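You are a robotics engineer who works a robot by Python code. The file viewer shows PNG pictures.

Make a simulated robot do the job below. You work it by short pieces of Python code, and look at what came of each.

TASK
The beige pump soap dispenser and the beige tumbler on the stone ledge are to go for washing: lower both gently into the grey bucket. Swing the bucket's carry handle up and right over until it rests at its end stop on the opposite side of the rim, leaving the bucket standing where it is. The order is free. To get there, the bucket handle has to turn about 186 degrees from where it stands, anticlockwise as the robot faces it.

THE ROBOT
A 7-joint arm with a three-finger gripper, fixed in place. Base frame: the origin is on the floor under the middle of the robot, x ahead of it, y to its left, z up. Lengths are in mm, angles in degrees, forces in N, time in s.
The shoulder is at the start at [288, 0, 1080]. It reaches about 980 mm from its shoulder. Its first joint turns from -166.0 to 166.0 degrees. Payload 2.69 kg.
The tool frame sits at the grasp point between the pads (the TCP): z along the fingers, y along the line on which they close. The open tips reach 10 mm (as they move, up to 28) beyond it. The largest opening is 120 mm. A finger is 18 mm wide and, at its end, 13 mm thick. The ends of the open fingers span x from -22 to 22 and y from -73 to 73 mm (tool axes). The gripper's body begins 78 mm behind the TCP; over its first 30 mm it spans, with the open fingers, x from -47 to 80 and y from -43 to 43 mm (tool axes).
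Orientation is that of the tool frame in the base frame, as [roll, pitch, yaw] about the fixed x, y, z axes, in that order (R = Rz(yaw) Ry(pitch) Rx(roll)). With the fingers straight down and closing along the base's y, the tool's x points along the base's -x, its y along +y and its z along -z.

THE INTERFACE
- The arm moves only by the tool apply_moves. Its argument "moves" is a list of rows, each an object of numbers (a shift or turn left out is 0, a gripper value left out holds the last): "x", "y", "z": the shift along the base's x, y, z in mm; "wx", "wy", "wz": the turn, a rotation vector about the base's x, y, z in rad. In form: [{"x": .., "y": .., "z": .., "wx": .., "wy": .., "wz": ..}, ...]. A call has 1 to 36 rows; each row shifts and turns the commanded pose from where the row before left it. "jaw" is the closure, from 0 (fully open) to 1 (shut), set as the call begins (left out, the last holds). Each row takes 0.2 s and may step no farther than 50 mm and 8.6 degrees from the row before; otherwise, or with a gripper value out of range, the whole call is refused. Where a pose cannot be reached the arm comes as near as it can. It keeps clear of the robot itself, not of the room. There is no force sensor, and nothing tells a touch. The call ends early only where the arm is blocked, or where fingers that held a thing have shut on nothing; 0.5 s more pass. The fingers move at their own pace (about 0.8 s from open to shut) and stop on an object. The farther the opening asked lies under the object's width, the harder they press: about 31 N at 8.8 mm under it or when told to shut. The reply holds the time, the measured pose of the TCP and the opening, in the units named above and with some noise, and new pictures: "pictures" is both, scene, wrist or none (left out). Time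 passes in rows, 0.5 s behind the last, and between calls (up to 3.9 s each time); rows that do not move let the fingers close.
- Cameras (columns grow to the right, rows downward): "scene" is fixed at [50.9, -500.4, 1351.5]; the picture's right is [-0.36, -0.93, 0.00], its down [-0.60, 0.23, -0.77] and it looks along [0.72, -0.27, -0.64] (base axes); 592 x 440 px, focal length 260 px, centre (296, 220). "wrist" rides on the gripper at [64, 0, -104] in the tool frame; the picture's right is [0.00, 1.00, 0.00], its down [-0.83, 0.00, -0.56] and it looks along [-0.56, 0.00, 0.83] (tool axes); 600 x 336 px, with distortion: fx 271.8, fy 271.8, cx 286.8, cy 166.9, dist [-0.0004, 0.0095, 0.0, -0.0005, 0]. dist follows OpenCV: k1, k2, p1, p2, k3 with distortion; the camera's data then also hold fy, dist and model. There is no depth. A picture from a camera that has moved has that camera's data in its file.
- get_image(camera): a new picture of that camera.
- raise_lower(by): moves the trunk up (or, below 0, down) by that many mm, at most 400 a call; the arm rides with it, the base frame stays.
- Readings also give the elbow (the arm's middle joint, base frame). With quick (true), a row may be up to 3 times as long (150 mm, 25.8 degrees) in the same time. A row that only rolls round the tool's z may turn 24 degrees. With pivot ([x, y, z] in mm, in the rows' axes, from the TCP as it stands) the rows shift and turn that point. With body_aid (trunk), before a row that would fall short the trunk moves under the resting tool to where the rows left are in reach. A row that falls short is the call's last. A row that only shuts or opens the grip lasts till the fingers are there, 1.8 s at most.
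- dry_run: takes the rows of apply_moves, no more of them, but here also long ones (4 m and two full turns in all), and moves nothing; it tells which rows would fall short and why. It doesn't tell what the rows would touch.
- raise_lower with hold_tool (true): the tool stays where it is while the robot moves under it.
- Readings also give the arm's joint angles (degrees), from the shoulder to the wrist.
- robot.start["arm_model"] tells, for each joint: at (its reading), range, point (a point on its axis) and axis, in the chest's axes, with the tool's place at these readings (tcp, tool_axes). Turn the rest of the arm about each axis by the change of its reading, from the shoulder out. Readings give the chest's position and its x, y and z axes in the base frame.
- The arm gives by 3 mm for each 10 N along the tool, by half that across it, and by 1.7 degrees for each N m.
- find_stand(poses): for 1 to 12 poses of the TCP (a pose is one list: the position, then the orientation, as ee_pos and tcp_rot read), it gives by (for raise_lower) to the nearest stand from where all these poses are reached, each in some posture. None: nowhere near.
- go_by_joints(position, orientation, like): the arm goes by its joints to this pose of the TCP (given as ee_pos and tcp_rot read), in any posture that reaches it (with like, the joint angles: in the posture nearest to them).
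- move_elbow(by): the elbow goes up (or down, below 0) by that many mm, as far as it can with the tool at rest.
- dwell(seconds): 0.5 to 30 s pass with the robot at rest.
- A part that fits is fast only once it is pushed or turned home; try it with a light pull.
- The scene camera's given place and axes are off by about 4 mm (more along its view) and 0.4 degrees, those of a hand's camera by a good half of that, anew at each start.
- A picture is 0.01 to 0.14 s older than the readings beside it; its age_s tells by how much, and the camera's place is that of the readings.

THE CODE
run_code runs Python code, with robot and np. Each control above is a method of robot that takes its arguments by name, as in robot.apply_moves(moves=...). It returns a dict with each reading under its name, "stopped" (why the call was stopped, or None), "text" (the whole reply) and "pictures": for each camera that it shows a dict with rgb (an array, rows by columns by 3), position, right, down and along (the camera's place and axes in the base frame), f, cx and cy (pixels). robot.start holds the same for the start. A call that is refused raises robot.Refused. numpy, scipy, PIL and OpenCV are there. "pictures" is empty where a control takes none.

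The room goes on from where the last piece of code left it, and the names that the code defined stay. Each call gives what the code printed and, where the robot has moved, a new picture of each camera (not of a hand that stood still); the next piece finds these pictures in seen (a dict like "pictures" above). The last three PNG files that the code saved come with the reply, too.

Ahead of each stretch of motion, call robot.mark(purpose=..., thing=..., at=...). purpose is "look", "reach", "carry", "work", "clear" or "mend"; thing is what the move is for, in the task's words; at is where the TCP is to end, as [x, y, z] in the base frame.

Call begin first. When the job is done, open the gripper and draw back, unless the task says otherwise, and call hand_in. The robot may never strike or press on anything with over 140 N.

Request:
begin()

```text
The code runs in /workdir/runs/start0.
time_s: 0.0
ee_pos: [261.5, -450.0, 1187.8]
tcp_rot: [179.9, 0.0, -180.0]
finger_gap: 119.8
joint angles: [85.2, 9.5, -9.4, 92.7, 1.6, 78.0, -94.8]
elbow: [288.7, -102.5, 1462.5]
trunk travel left (down, up): [-377.0, 209.0]
chest position: [290.1, -0.8, 1078.7]
chest axes: [[1.0, -0.0002, -0.0006], [0.0002, 1.0, 0.0005], [0.0006, -0.0005, 1.0]]
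at 0 s; pictures: scene, wrist
```

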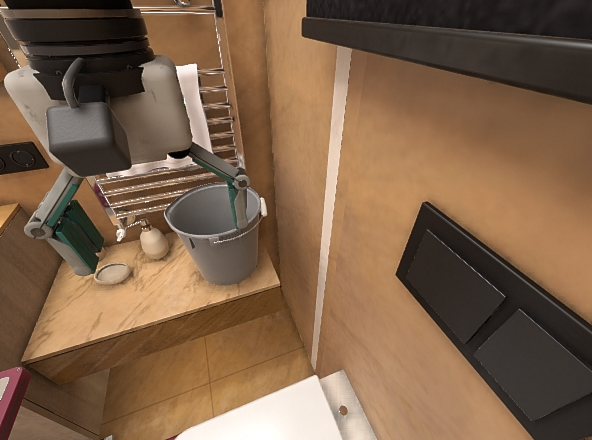

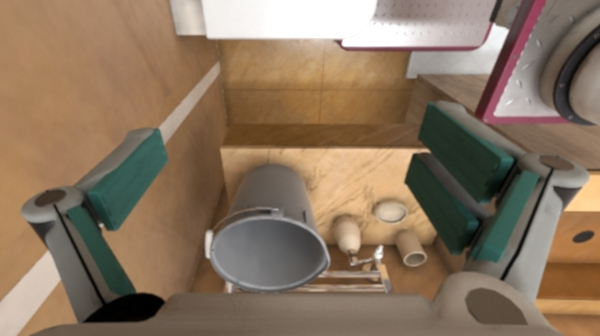

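```python
from PIL import Image
import cv2, json
s=robot.start
for k,v in s.items():
    if k!='pictures': print(k,':',v)
for n,p in s['pictures'].items():
    print(n,{k:(v if k!='rgb' else v.shape) for k,v in p.items()})
def up(p,name,box=None,k=3):
    im=Image.fromarray(np.asarray(p['rgb']).astype('uint8'))
    if box: im=im.crop(box)
    im=im.resize((im.width*k,im.height*k),Image.BICUBIC); im.save(name)
up(s['pictures']['scene'],'a.png',(0,140,320,400),4)
up(s['pictures']['wrist'],'b.png',(180,120,460,320),5)
```

```text
stopped : None
text : time_s: 0.0
ee_pos: [261.5, -450.0, 1187.8]
tcp_rot: [179.9, 0.0, -180.0]
finger_gap: 119.8
joint angles: [85.2, 9.5, -9.4, 92.7, 1.6, 78.0, -94.8]
elbow: [288.7, -102.5, 1462.5]
trunk travel left (down, up): [-377.0, 209.0]
chest position: [290.1, -0.8, 1078.7]
chest axes: [[1.0, -0.0002, -0.0006], [0.0002, 1.0, 0.0005], [0.0006, -0.0005, 1.0]]
time_s : 0.0
ee_pos : [261.5, -450.0, 1187.8]
tcp_rot : [179.9, 0.0, -180.0]
finger_gap : 119.8
joint angles : [85.2, 9.5, -9.4, 92.7, 1.6, 78.0, -94.8]
elbow : [288.7, -102.5, 1462.5]
trunk travel left (down, up) : [-377.0, 209.0]
chest position : [290.1, -0.8, 1078.7]
chest axes : [[1.0, -0.0002, -0.0006], [0.0002, 1.0, 0.0005], [0.0006, -0.0005, 1.0]]
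arm_model : {'at': [85.24, 9.49, -9.42, 92.69, 1.58, 77.96, -94.85], 'range': [[-164.0, 164.0], [-84.0, 118.0], [-147.0, 147.0], [2.0, 147.0], [-164.0, 164.0], [-115.0, 115.0], [-172.0, 172.0]], 'point': [[-0.5, 0.5, -156.4], [-0.6, 0.6, 1.4], [0.9, -18.7, 117.5], [1.3, -101.5, 382.0], [-7.5, -218.1, 396.5], [-27.1, -448.6, 347.3], [-27.1, -448.6, 277.3]], 'axis': [[0.0006, -0.0005, -1.0], [0.9966, 0.0829, 0.0005], [0.0131, -0.1637, 0.9864], [0.9965, -0.079, -0.0263], [-0.0828, -0.9746, -0.2082], [0.9964, -0.0848, 0.0006], [0.0005, -0.0005, -1.0]], 'slides': [False, False, False, False, False, False, False], 'tcp': [-27.0, -448.7, 111.9], 'tool_axes': [[-1.0, 0.0002, -0.0005], [0.0002, 1.0, -0.0005], [0.0005, -0.0005, -1.0]]}
scene {'position': array([  50.9, -500.4, 1351.5]), 'right': array([-0.3557, -0.9346,  0.    ]), 'down': array([-0.596 ,  0.2269, -0.7703]), 'along': array([ 0.7199, -0.274 , -0.6377]), 'f': 260.3, 'cx': 296.0, 'cy': 220.0, 'age_s': 0.095, 'rgb': (440, 592, 3)}
wrist {'position': array([ 198.1, -451.5, 1292.6]), 'right': array([-0.0036,  1.    ,  0.0021]), 'down': array([0.8315, 0.0018, 0.5556]), 'along': array([ 0.5556,  0.0037, -0.8315]), 'f': 271.8, 'cx': 286.8, 'cy': 166.9, 'fy': 271.8, 'dist': array([-0.0004,  0.0095,  0.    , -0.0005,  0.    ]), 'model': 'radial', 'age_s': 0.018, 'rgb': (336, 600, 3)}
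at 0 s; pictures: a.png, b.png
```

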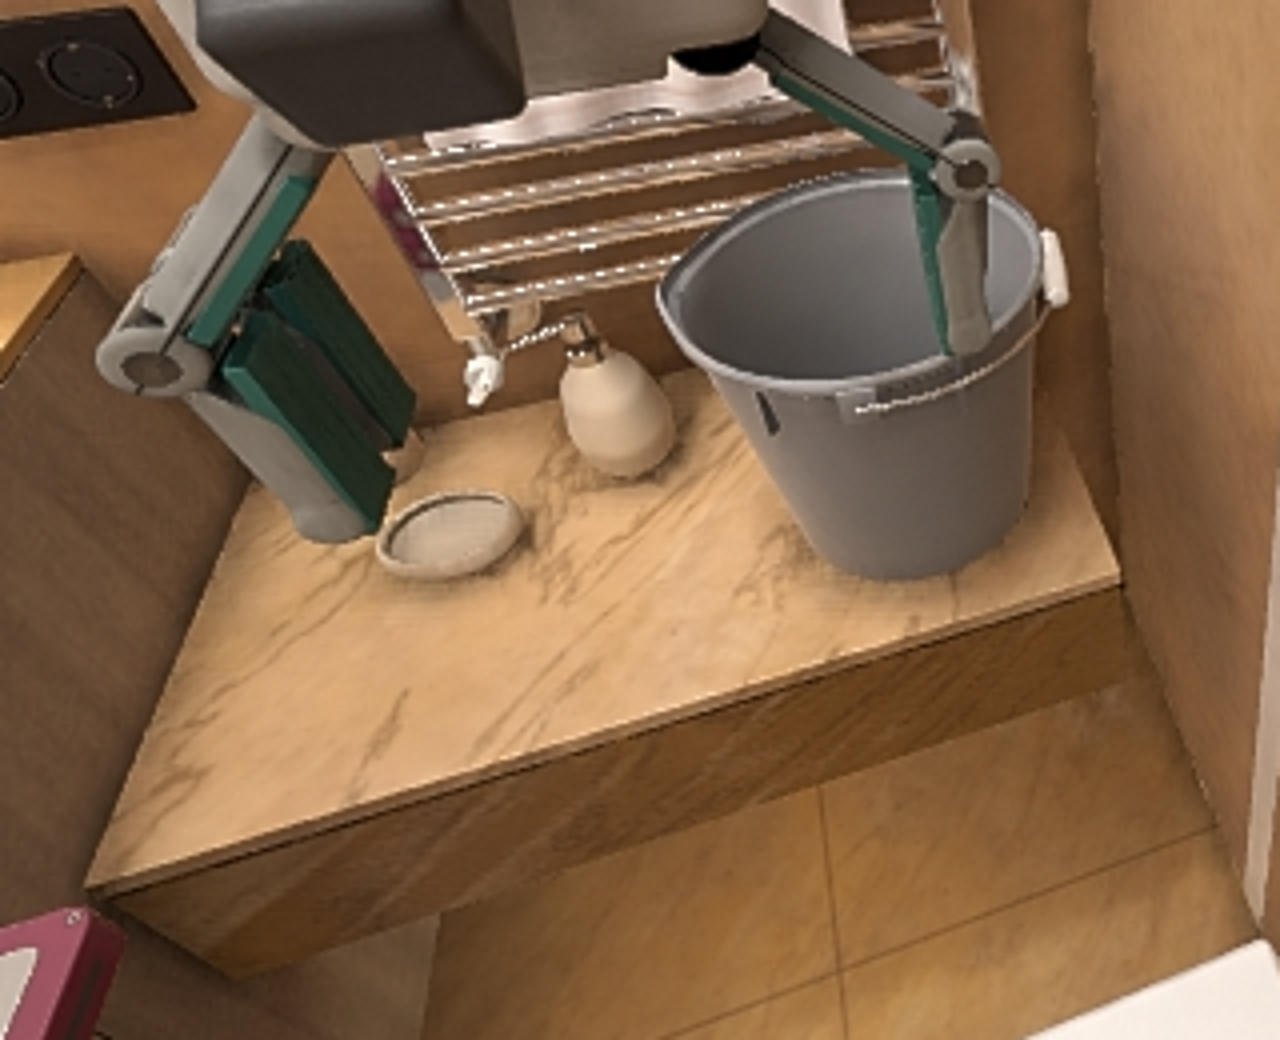

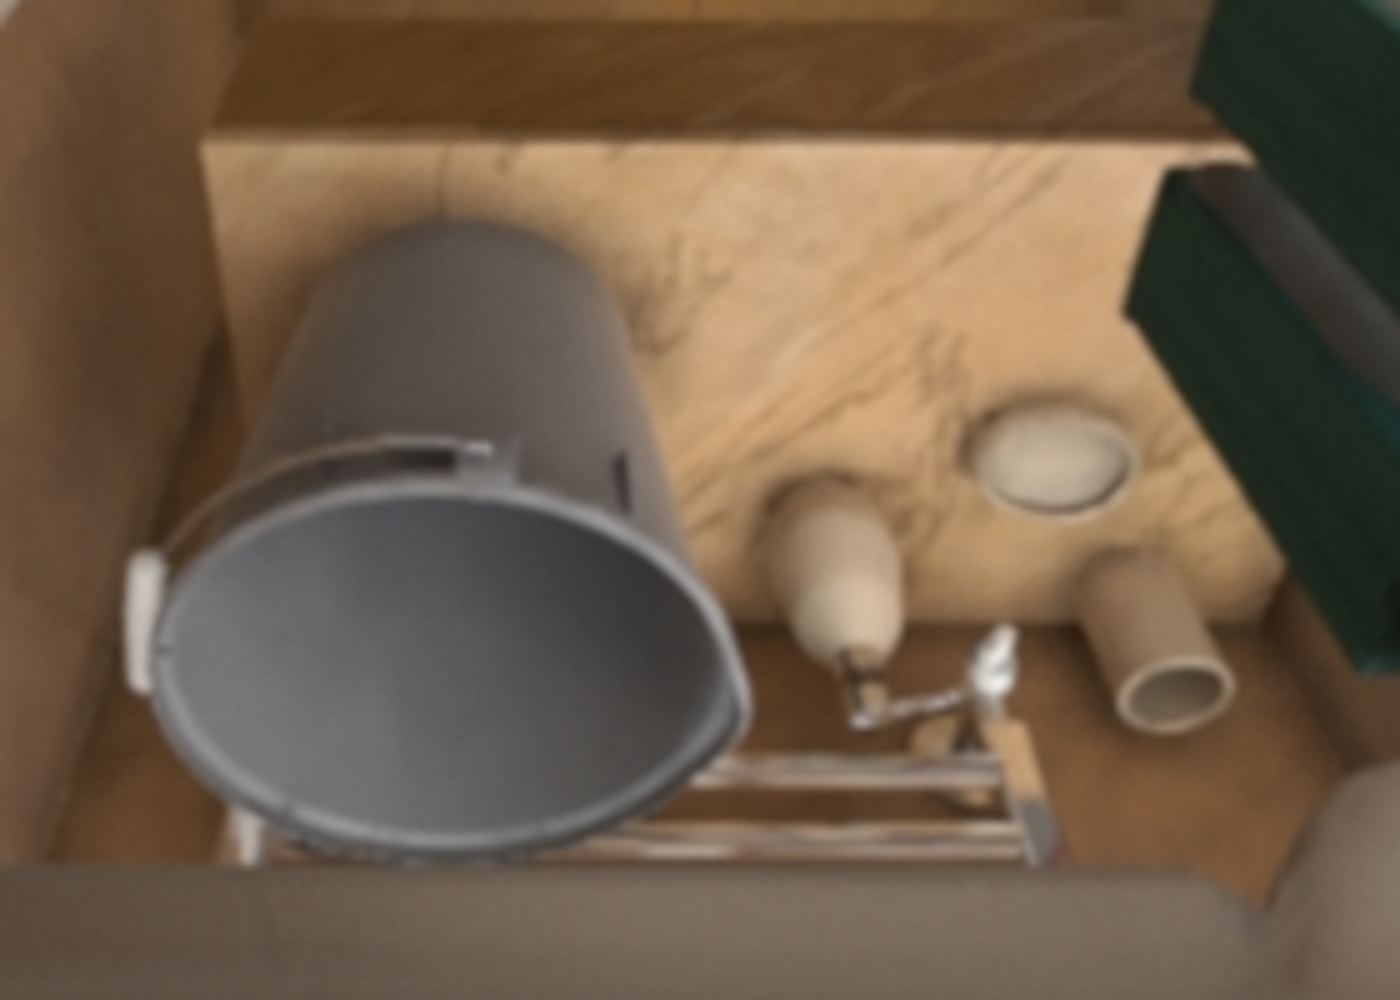

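```python
def ray(p,u,v):
    x=(u-p['cx'])/p['f']; y=(v-p['cy'])/p.get('fy',p['f'])
    if 'dist' in p:
        K=np.array([[p['f'],0,p['cx']],[0,p['fy'],p['cy']],[0,0,1]])
        x,y=cv2.undistortPoints(np.array([[[u,v]]],float),K,np.array(p['dist'],float))[0,0]
    d=np.array(p['right'])*x+np.array(p['down'])*y+np.array(p['along'])
    return np.array(p['position'],float),d/np.linalg.norm(d)
def proj(p,X):
    X=np.atleast_2d(np.array(X,float))-np.array(p['position'])
    c=np.stack([X@p['right'],X@p['down'],X@p['along']],1)
    x=c[:,0]/c[:,2];y=c[:,1]/c[:,2]
    if 'dist' in p:
        k1,k2,p1,p2,k3=p['dist'];r2=x*x+y*y
        f=1+k1*r2+k2*r2*r2+k3*r2**3
        x,y=x*f+2*p1*x*y+p2*(r2+2*x*x), y*f+p1*(r2+2*y*y)+2*p2*x*y
    return np.stack([p['cx']+p['f']*x,p['cy']+p.get('fy',p['f'])*y],1)
def tri(*obs):
    A=np.zeros((3,3));b=np.zeros(3);rs=[]
    for p,u,v in obs:
        o,d=ray(p,u,v);M=np.eye(3)-np.outer(d,d);A+=M;b+=M@o;rs.append((o,d))
    X=np.linalg.solve(A,b)
    return X.round(1),[round(float(np.linalg.norm(np.cross(X-o,d))),1) for o,d in rs]
def onz(p,u,v,z):
    o,d=ray(p,u,v);return (o+d*(z-o[2])/d[2]).round(1)
def onax(p,u,v,ax,val):
    o,d=ray(p,u,v);return (o+d*(val-o[ax])/d[ax]).round(1)
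S0=s['pictures']['scene'];W0=s['pictures']['wrist']
sc=lambda x,y:(S0,x/4-.5+0,y/4-.5+140)
wr=lambda x,y:(W0,x/5-.5+180,y/5-.5+120)
for n,a,b in [('ledge FR',(1120,585),(203,145)),('ledge low',(1140,672),(245,15)),('grip',(1053,268),(143,620)),('spout',(659,295),(748,705)),('dish',(450,532),(1055,462)),('pump',(572,322),(862,722)),('valve',(483,378),(993,665)),('pivot',(858,408),(490,447))]:
    print(n,tri(sc(*a),wr(*b)))
print(onz(*sc(1140,672),0),onz(*wr(245,15),0))
print(onz(S0,210,383,0),onz(W0,322,90,0))
print(onz(S0,314,372,0),onz(W0,219,62,0))
up(S0,'a.png',None,2);up(W0,'b.png',None,2)
```

```text
ledge FR (array([ 619.8, -653.7,  555.3]), [3.2, 3.2])
ledge low (array([ 587.1, -651.6,  446.8]), [7.1, 7.1])
grip (array([ 718.5, -639.5,  849.2]), [1.0, 1.0])
spout (array([ 710.2, -357.7,  904.9]), [3.7, 3.7])
dish (array([ 771.1, -133.3,  680.7]), [1.2, 1.2])
pump (array([ 908.7, -246.3,  763.8]), [1.6, 1.6])
valve (array([ 875.2, -170.8,  748.4]), [1.6, 1.6])
pivot (array([ 595.1, -471.1,  862. ]), [2.5, 2.5])
[ 857.7 -736.2    0. ] [ 787.3 -747.1    0. ]
[ 611. -287.    0.] [ 616.4 -277.9    0. ]
[ 482.5 -756.6    0. ] [ 489.4 -755.6    0. ]
at 0 s; pictures: a.png, b.png
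```

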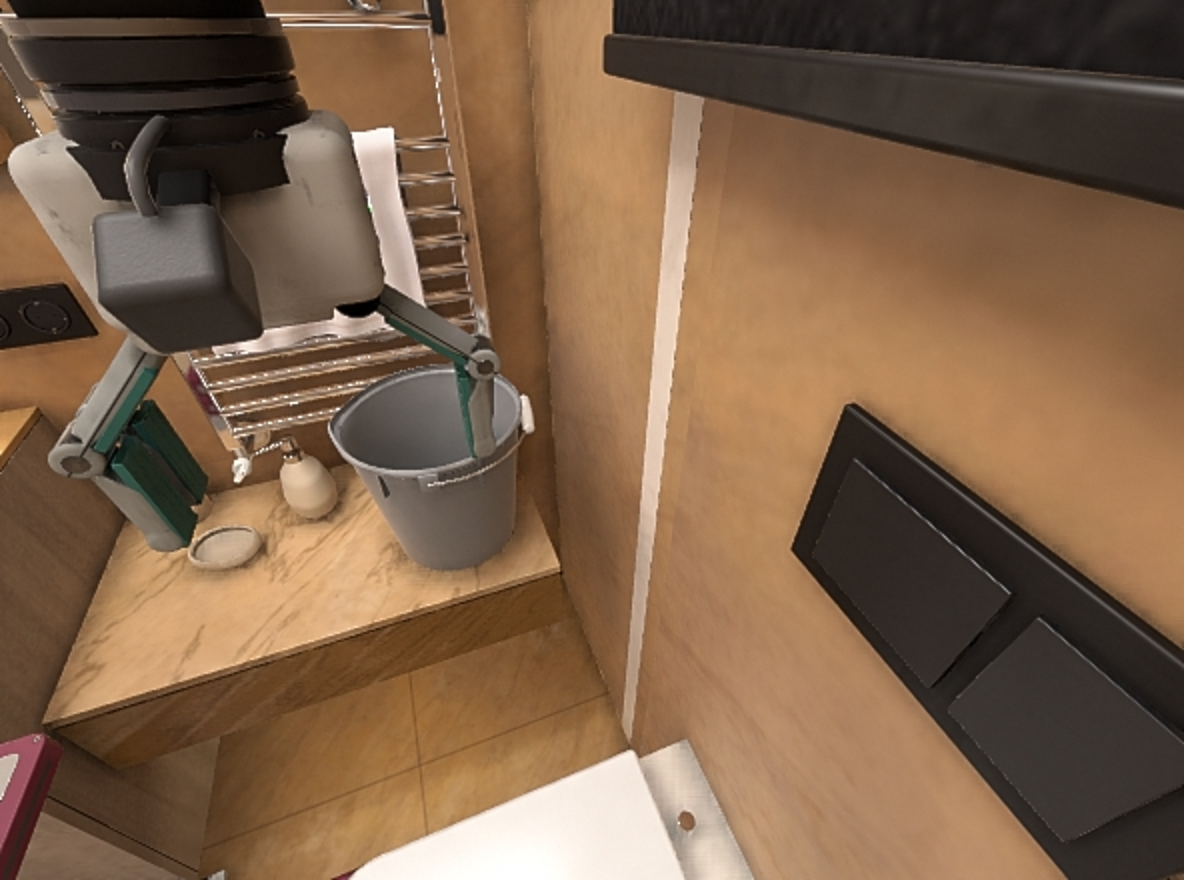

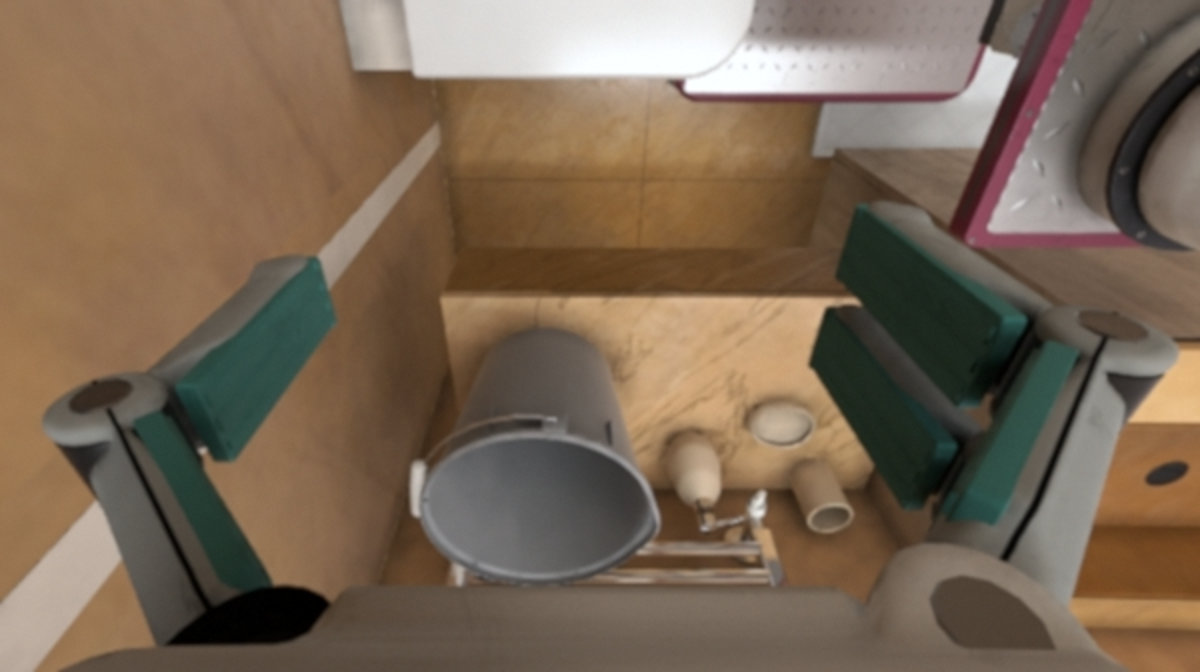

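```python
from scipy.spatial.transform import Rotation as Rot, Slerp
st={'r':s}
def cur():
    r=st['r'];return np.array(r['ee_pos'],float),Rot.from_euler('xyz',r['tcp_rot'],degrees=True)
def Rdown(yaw=0,tilt=(0,0,0)):
    return Rot.from_rotvec(np.radians(tilt))*Rot.from_euler('z',yaw,degrees=True)*Rot.from_euler('xyz',[180,0,180],degrees=True)
def to_rows(P,Rs):
    rows=[]
    for i in range(1,len(P)):
        d=P[i]-P[i-1];w=(Rs[i]*Rs[i-1].inv()).as_rotvec()
        rows.append(dict(x=float(d[0]),y=float(d[1]),z=float(d[2]),wx=float(w[0]),wy=float(w[1]),wz=float(w[2])))
    return rows
def plan(wps,step=40,astep=7,blend=40,start=None,ease=(2,2)):
    p0,R0=start if start else cur()
    P=[p0];Rs=[R0]
    for p,R in wps: P.append(np.array(p,float));Rs.append(R if R is not None else Rs[-1])
    L=[max(np.linalg.norm(P[i+1]-P[i]),np.degrees((Rs[i+1]*Rs[i].inv()).magnitude())*step/astep,1e-3) for i in range(len(P)-1)]
    T=np.r_[0,np.cumsum(L)];P=np.array(P);sl=Slerp(T,Rot.concatenate(Rs))
    lin=lambda t:np.array([np.interp(t,T,P[:,k]) for k in range(3)])
    def pos(t):
        for i in range(1,len(T)-1):
            b=min(blend,L[i-1]/2,L[i]/2)
            if abs(t-T[i])<b:
                u=(t-T[i]+b)/(2*b);return (1-u)**2*lin(T[i]-b)+2*u*(1-u)*P[i]+u*u*lin(T[i]+b)
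        return lin(t)
    n=1
    while True:
        w=np.array([min(1,(i+1)/(ease[0]+1),(n-i)/(ease[1]+1)) for i in range(n)])
        if w.sum()*step>=T[-1]:break
        n+=1
    ts=np.clip(np.r_[0,np.cumsum(w)]/w.sum()*T[-1],0,T[-1])
    return to_rows([pos(t) for t in ts],[sl(t) for t in ts])
def go(wps,jaw=None,pictures='both',**k):
    rows=plan(wps,**k)
    kw={} if jaw is None else {'jaw':jaw}
    r=robot.apply_moves(moves=rows,pictures=pictures,**kw);st['r']=r;print(len(rows),'rows',r['stopped']);print(r['text']);return r
print(robot.dry_run(moves=plan([((500,-310,1090),Rdown()),((720,-150,950),None),((880,-70,800),None)]))['text'])
robot.mark(purpose='reach',thing='beige tumbler',at=[500,-310,1090])
r=go([((500,-310,1090),Rdown())])
S1=r['pictures']['scene'];W1=r['pictures']['wrist']
up(S1,'a.png',(0,140,320,400),4);up(W1,'b.png',None,3)
```

```text
every row is in reach
10 rows None
time_s: 3.0
ee_pos: [500.9, -309.8, 1092.4]
tcp_rot: [179.9, -0.1, -180.0]
finger_gap: 119.8
joint angles: [61.3, 2.3, 5.9, 117.8, -0.3, 60.0, -55.3]
elbow: [317.1, -41.0, 1468.6]
joints allow a turn about the tool's z of: [220.0, -110.0]
trunk travel left (down, up): [-377.0, 209.0]
chest position: [290.2, -0.4, 1078.7]
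chest axes: [[1.0, 0.0001, -0.0007], [-0.0001, 1.0, 0.0002], [0.0007, -0.0002, 1.0]]
at 3 s; pictures: scene, wrist, a.png, b.png
```

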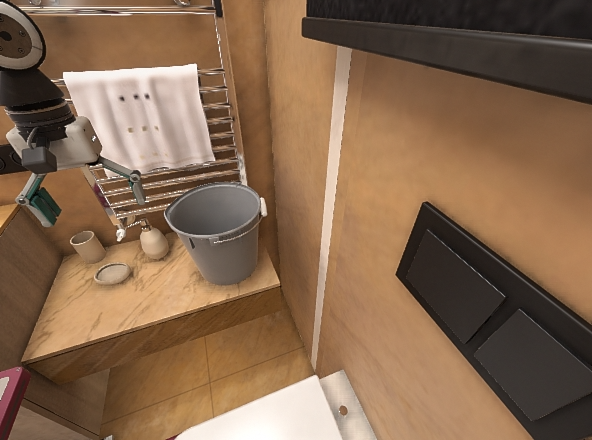

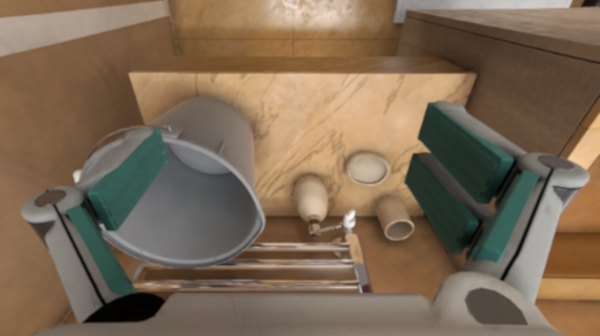

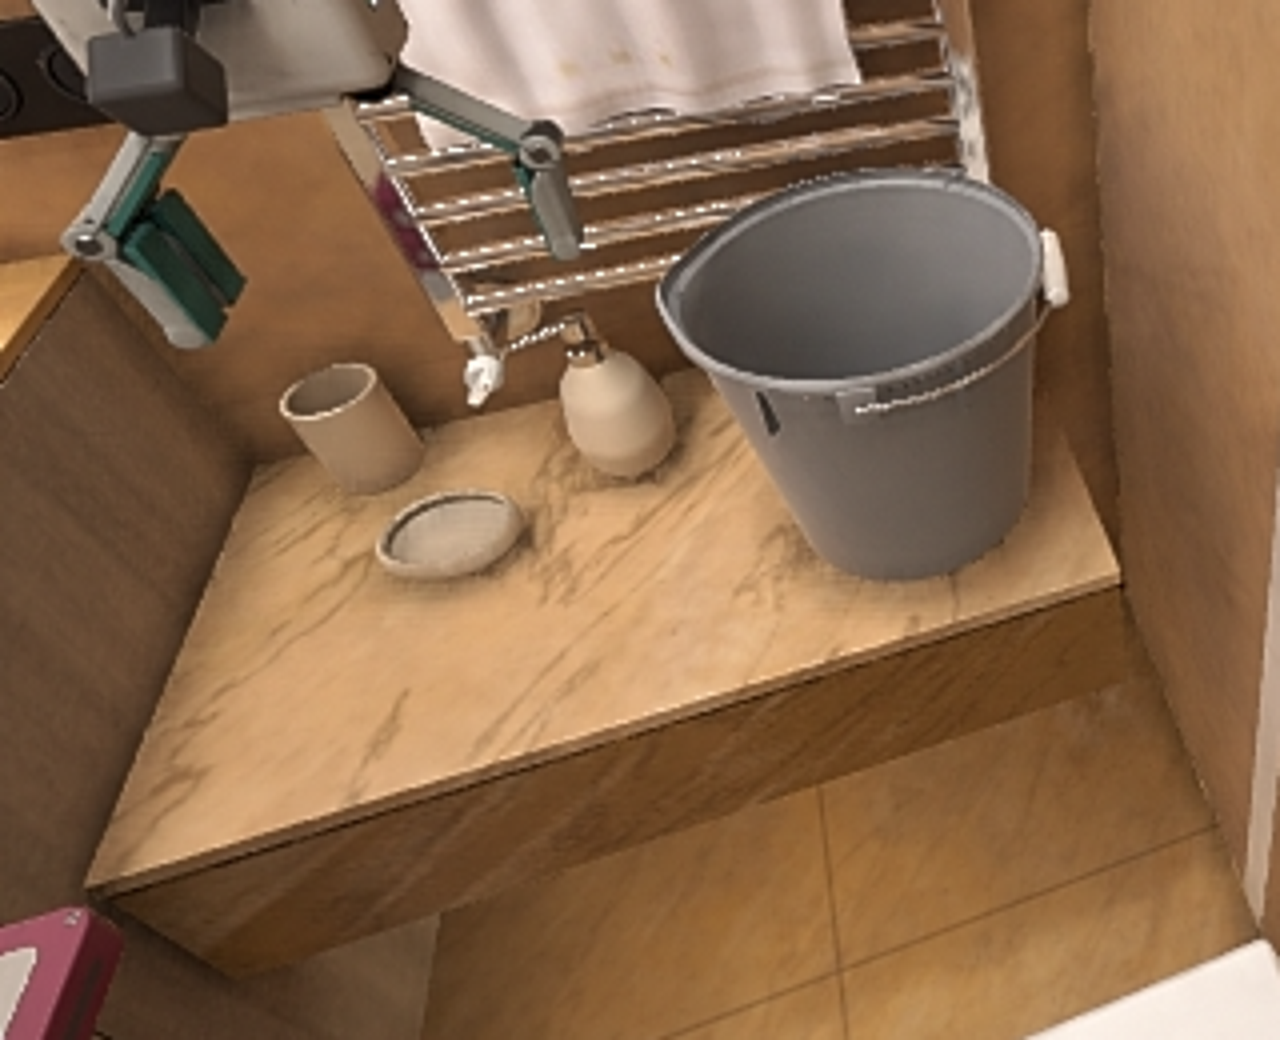

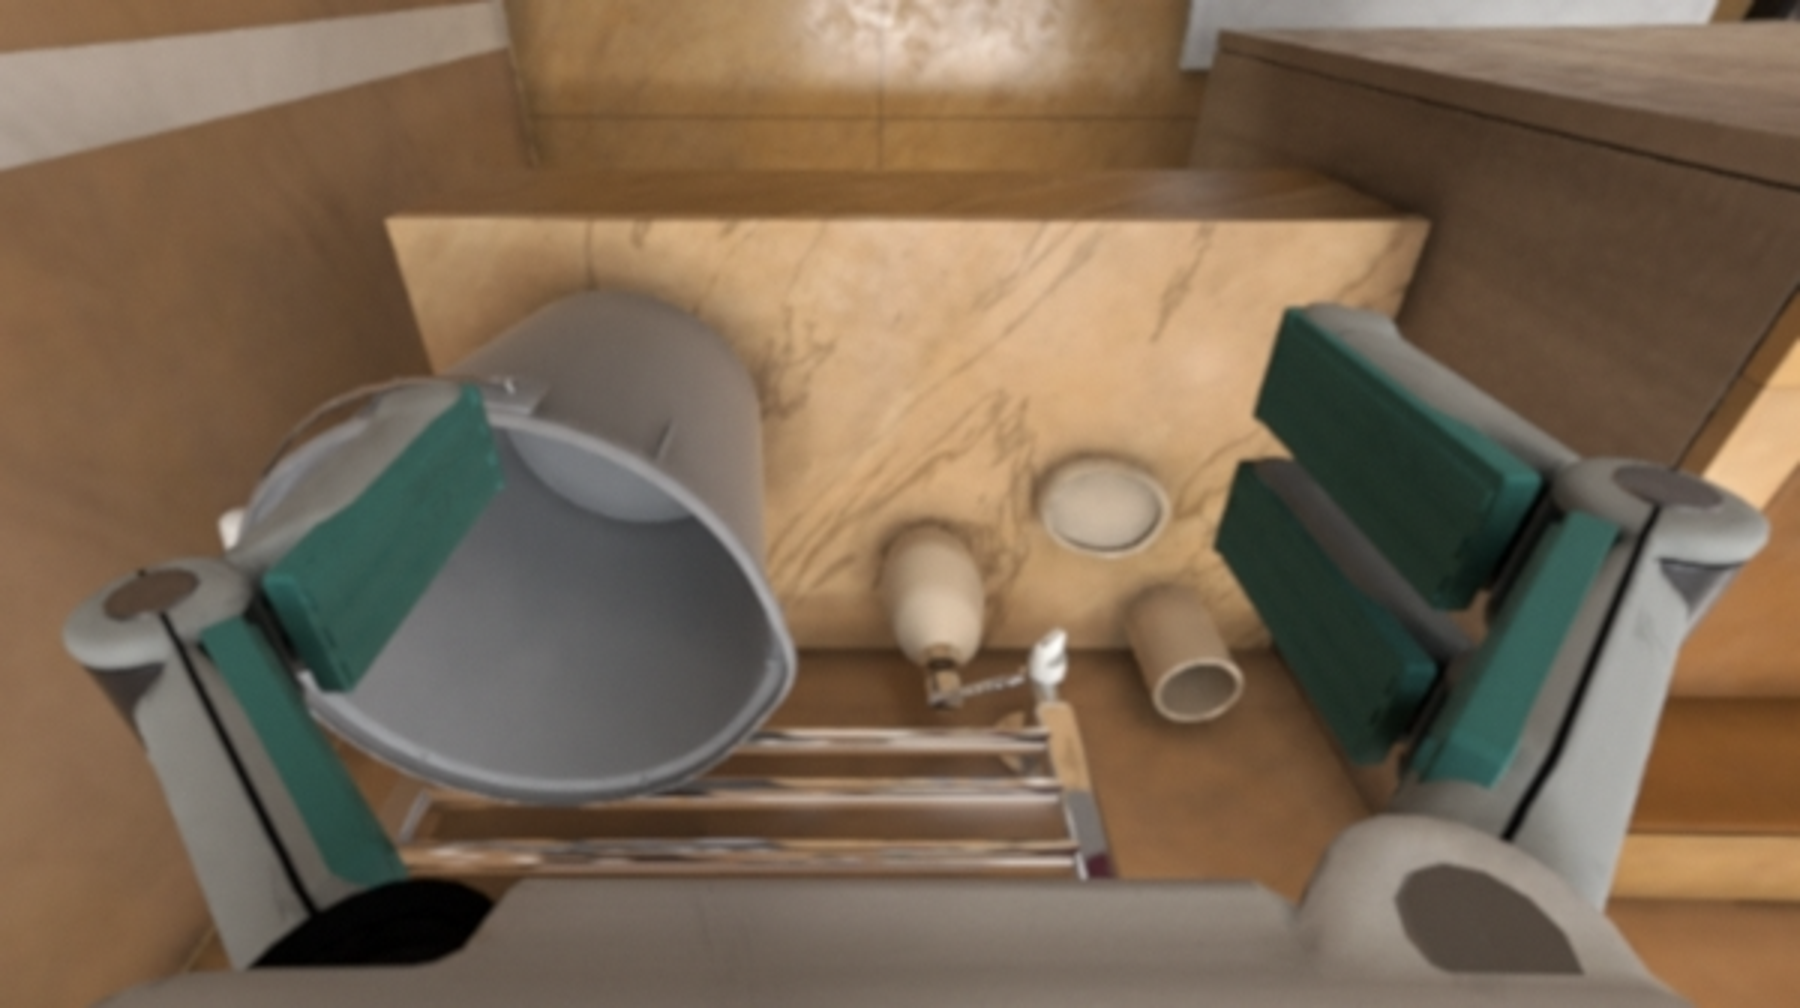

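```python
w1=lambda x,y:(W1,x/3-.5,y/3-.5)
for n,a,b,c in [('ledge FR',(1120,585),(203,145),(387,218)),('ledge FL',(85,888),None,(1430,222)),('ledge BL',(255,466),(1262,622),(1272,648)),('spout',(659,295),(748,705),(795,668)),('dish',(450,530),(1055,466),(1103,510)),('pump',(572,320),(862,722),(943,700)),('valve',(483,378),(993,665),(1048,660)),('pivot',(858,408),(490,447),(512,385)),('tumb top',(328,391),(1176,693),(1197,691)),('neck',(587,352),(858,665),(940,660)),('rad bot',(470,338),(1008,722),(1057,706)),('grip near',(1058,303),(148,553),(232,515)),('stop',(767,412),(622,482),(668,440))]:
    o=[sc(*a)]+([wr(*b)] if b else [])+[w1(*c)]
    print(n,tri(*o), tri(*o[1:]) if b else '')
def avg(cam,n=6):
    ims=[robot.get_image(camera=cam)['pictures'][cam] for i in range(n)]
    p=dict(ims[0]);p['rgb']=np.mean([np.asarray(i['rgb'],float) for i in ims],0)
    for k in ['position','right','down','along']: p[k]=np.mean([i[k] for i in ims],0)
    return p
up(S1,'a.png',(150,165,290,295),9);up(W1,'b.png',(280,140,440,300),7)
up(S1,'c.png',(60,190,180,295),10)
```

```text
ledge FR (array([ 591.8, -644.4,  599.9]), [5.3, 4.2, 2.4]) (array([ 589.6, -640.6,  611.7]), [0.2, 0.2])
ledge FL (array([587.7,  82.8, 617.2]), [0.8, 0.8]) 
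ledge BL (array([978.4,  78.7, 628.6]), [3.0, 1.6, 2.0]) (array([991.2,  89.5, 616.1]), [0.3, 0.3])
spout (array([ 769.7, -346. ,  863.1]), [3.6, 4.9, 1.4]) (array([ 769.1, -344.8,  861.8]), [3.1, 3.1])
dish (array([ 811.9, -112.1,  643. ]), [2.4, 1.6, 1.2]) (array([ 816.2, -108.4,  636.6]), [0.2, 0.2])
pump (array([ 898.9, -248.7,  771.1]), [0.8, 2.0, 1.9]) (array([ 904.3, -247.8,  766.1]), [1.8, 1.8])
valve (array([ 889.4, -164.5,  737.3]), [2.1, 1.2, 1.0]) (array([ 886.7, -164.4,  739.3]), [0.0, 0.0])
pivot (array([ 601. , -470.5,  855.4]), [3.3, 1.8, 1.4]) (array([ 600.1, -469.4,  854.7]), [0.2, 0.2])
tumb top (array([933.4, -34.5, 725.9]), [2.3, 2.3, 0.8]) (array([944.9, -26.7, 715.4]), [0.9, 0.9])
neck (array([ 886.1, -249.4,  741.6]), [2.8, 1.4, 1.6]) (array([ 888.9, -247.6,  737.6]), [0.1, 0.1])
rad bot (array([ 909. , -161.2,  766. ]), [4.6, 3.1, 1.5]) (array([ 908.2, -159.2,  765.6]), [0.9, 0.9])
grip near (array([ 675.9, -631.7,  847.7]), [0.6, 2.6, 2.1]) (array([ 675.4, -631.1,  848.2]), [2.3, 2.3])
stop (array([ 641.9, -409.5,  834.6]), [3.6, 1.4, 2.5]) (array([ 642.8, -408.8,  830.8]), [0.7, 0.7])
at 3 s; pictures: a.png, b.png, c.png
```

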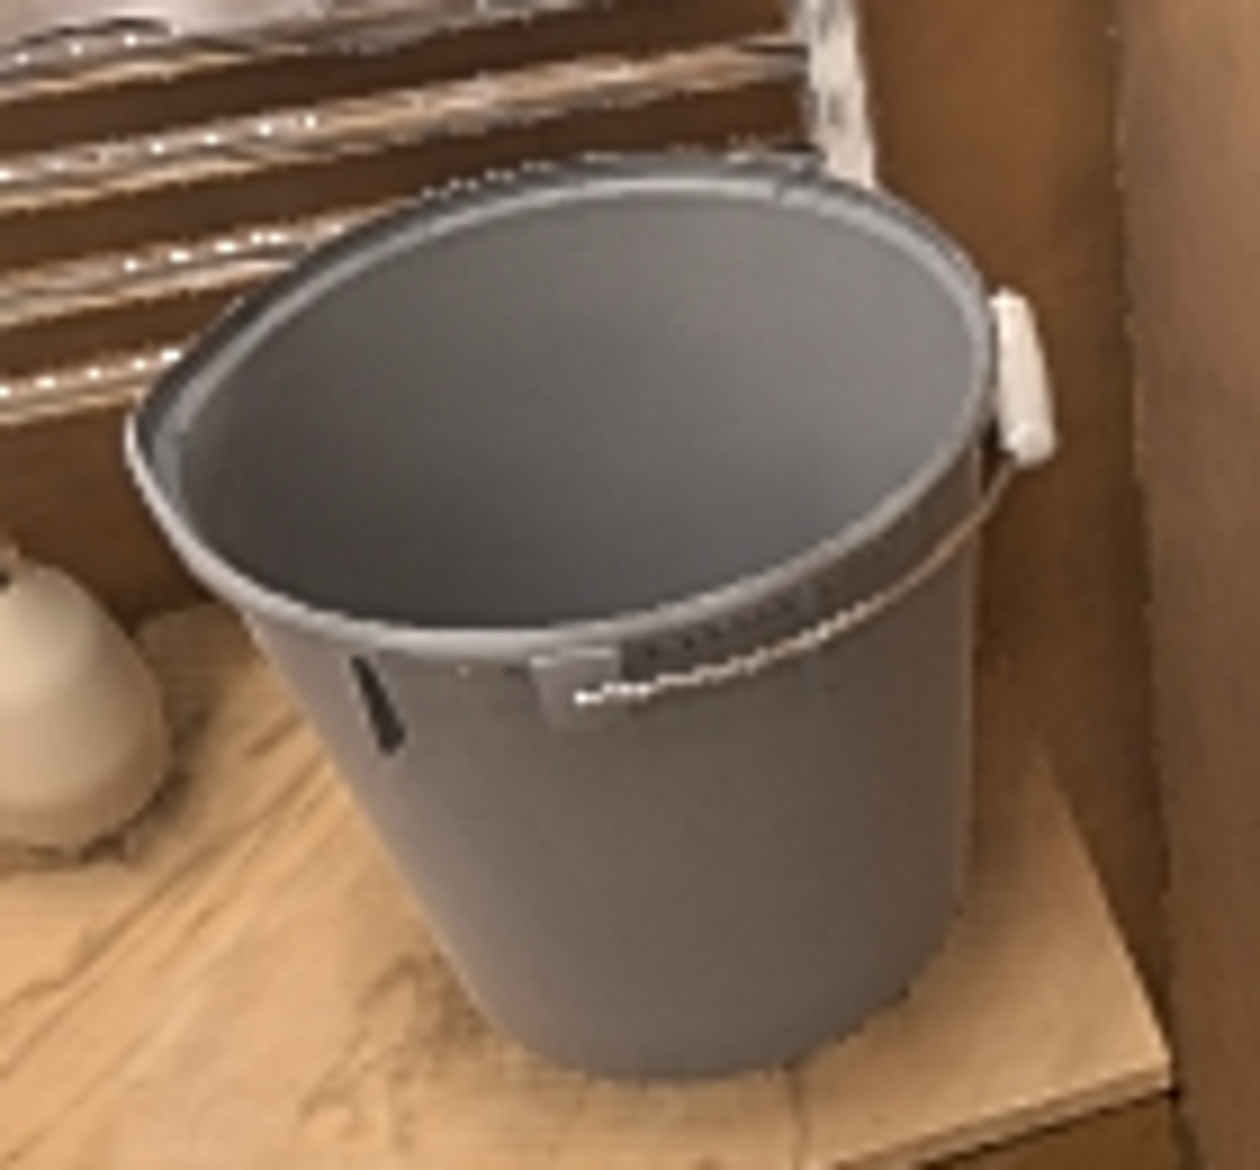

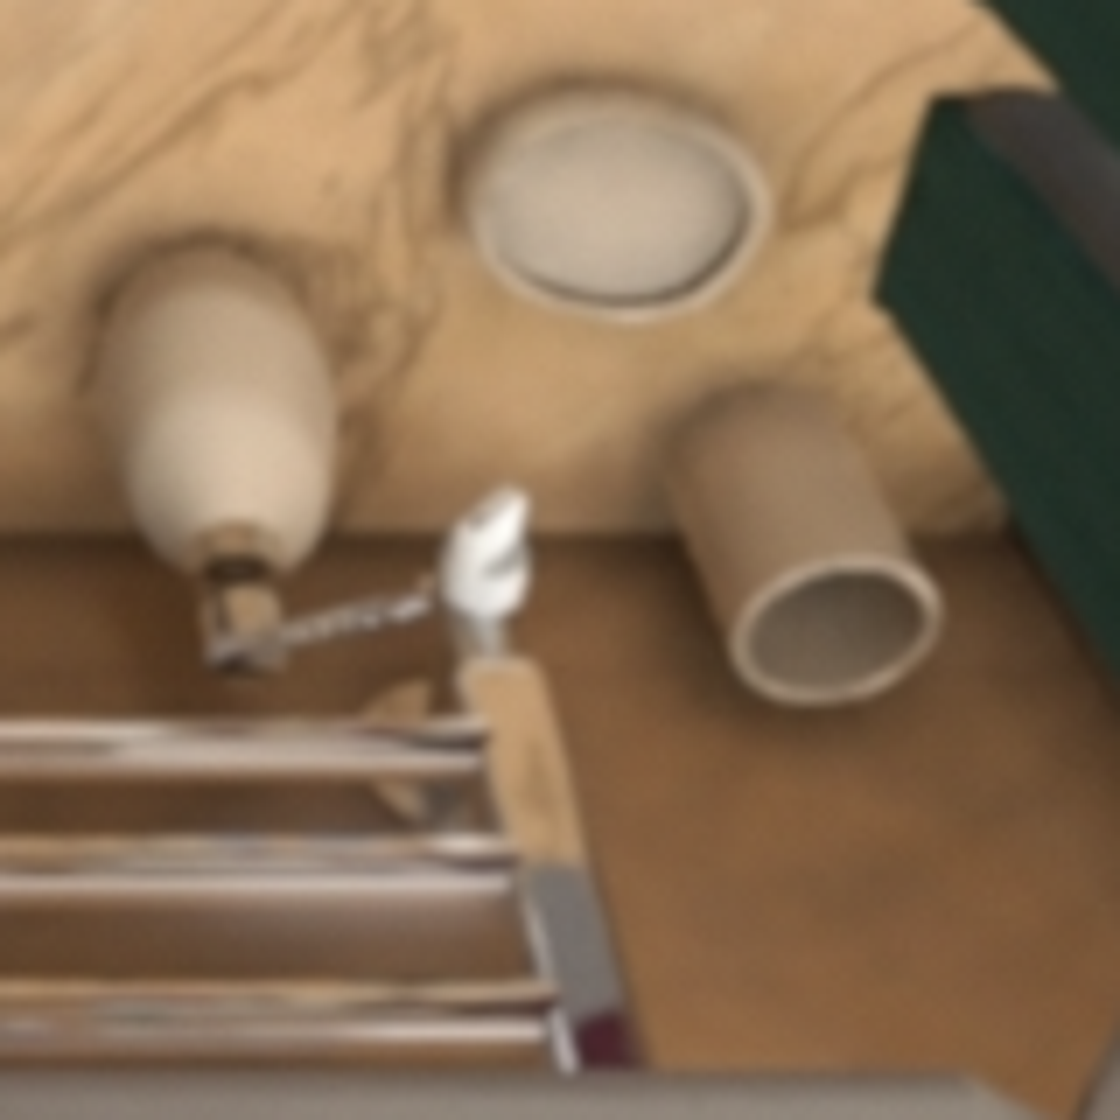

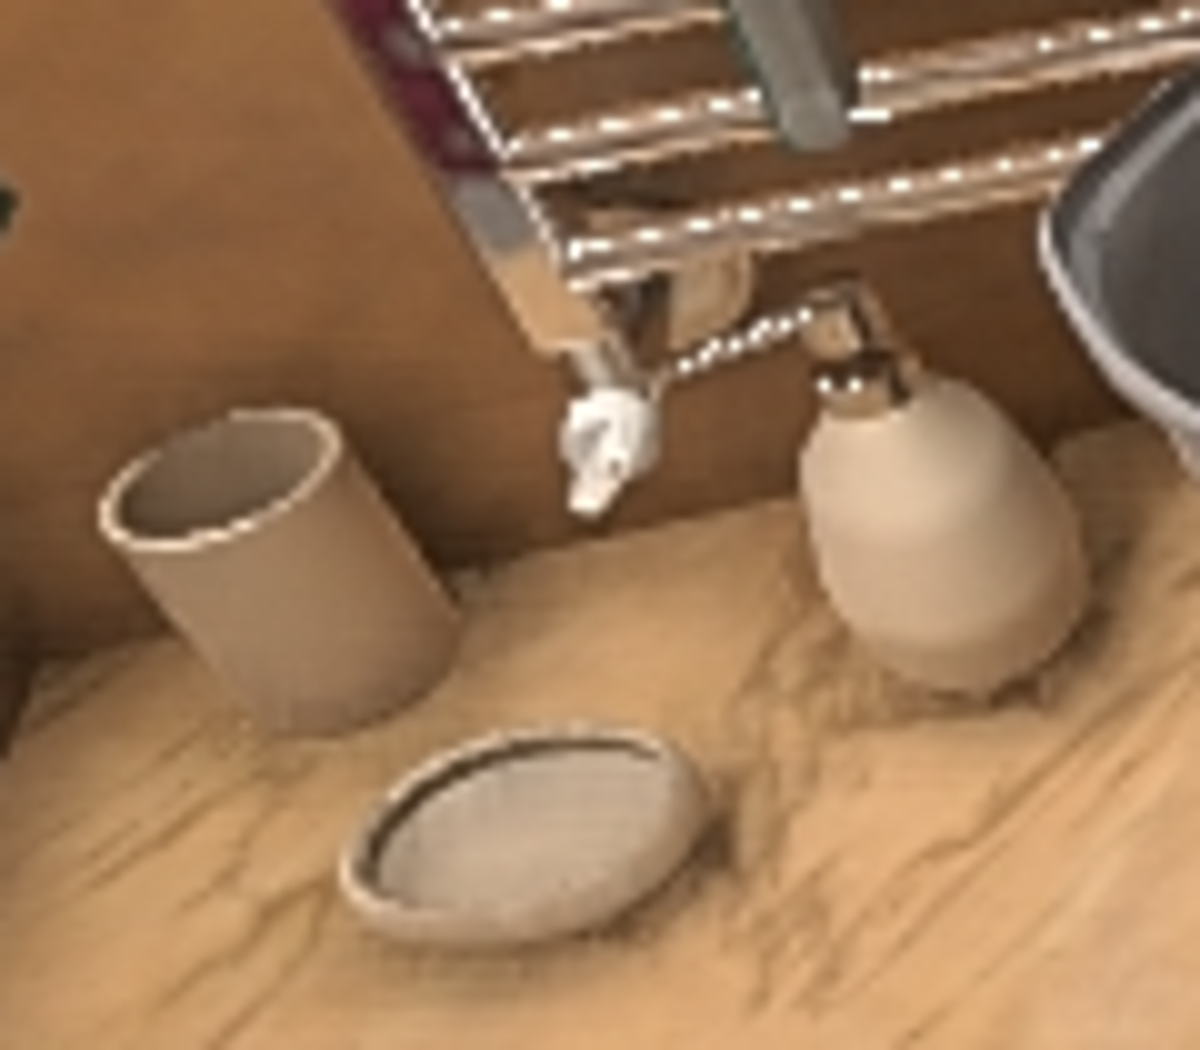

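```python
def ortho(p,z,x0=570,x1=1010,y0=-670,y1=110,res=1.0):
    xs=np.arange(x1,x0,-res);ys=np.arange(y1,y0,-res)
    X,Y=np.meshgrid(xs,ys,indexing='ij')
    uv=proj(p,np.stack([X.ravel(),Y.ravel(),np.full(X.size,z)],1)).astype('float32').reshape(*X.shape,2)
    return cv2.remap(np.asarray(p['rgb']).astype('uint8'),uv[...,0],uv[...,1],cv2.INTER_CUBIC)
Image.fromarray(np.vstack([ortho(p,613) for p in (S1,W0,W1)])).save('a.png')
def overlay(p,name,curves,box=None,k=4,pts=None):
    im=Image.fromarray(np.asarray(p['rgb']).astype('uint8'))
    box=box or (0,0,im.width,im.height)
    im=im.crop(box);im=np.array(im.resize((im.width*k,im.height*k),Image.BICUBIC))
    cols=[(255,0,0),(0,255,0),(0,128,255),(255,255,0),(255,0,255),(0,255,255)]
    for i,c in enumerate(curves):
        uv=(proj(p,c)+.5-np.array(box[:2]))*k
        if len(uv)==1: cv2.circle(im,tuple(int(a) for a in uv[0]),4,cols[i%6],1,cv2.LINE_AA)
        else: cv2.polylines(im,[(uv*16).astype('int32')],False,cols[i%6],1,cv2.LINE_AA,4)
    Image.fromarray(im).save(name)
def circ(c,r,n=72):
    t=np.linspace(0,2*np.pi,n);return np.stack([c[0]+r*np.cos(t),c[1]+r*np.sin(t),np.full(n,c[2])],1)
def intool(p,r):
    t=np.array(r['ee_pos']);R=Rot.from_euler('xyz',r['tcp_rot'],degrees=True).inv()
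    q=dict(p);q['position']=R.apply(np.array(p['position'])-t)
    for k in ['right','down','along']:q[k]=R.apply(np.array(p[k]))
    return q
r1=r
T0=intool(S0,s);T1=intool(S1,r1);TW=intool(W0,s)
print(T0['position'],T1['position'],TW['position'])
up(S0,'b.png',(0,0,270,290),4);up(S1,'c.png',(0,0,170,240),5)
```

```text
[ 210.6         -50.11421298 -163.78771522] [ 450.45152919 -190.14886659 -258.64647376] [  63.4          -1.3170873  -104.80245837]
at 3 s; pictures: a.png, b.png, c.png
```

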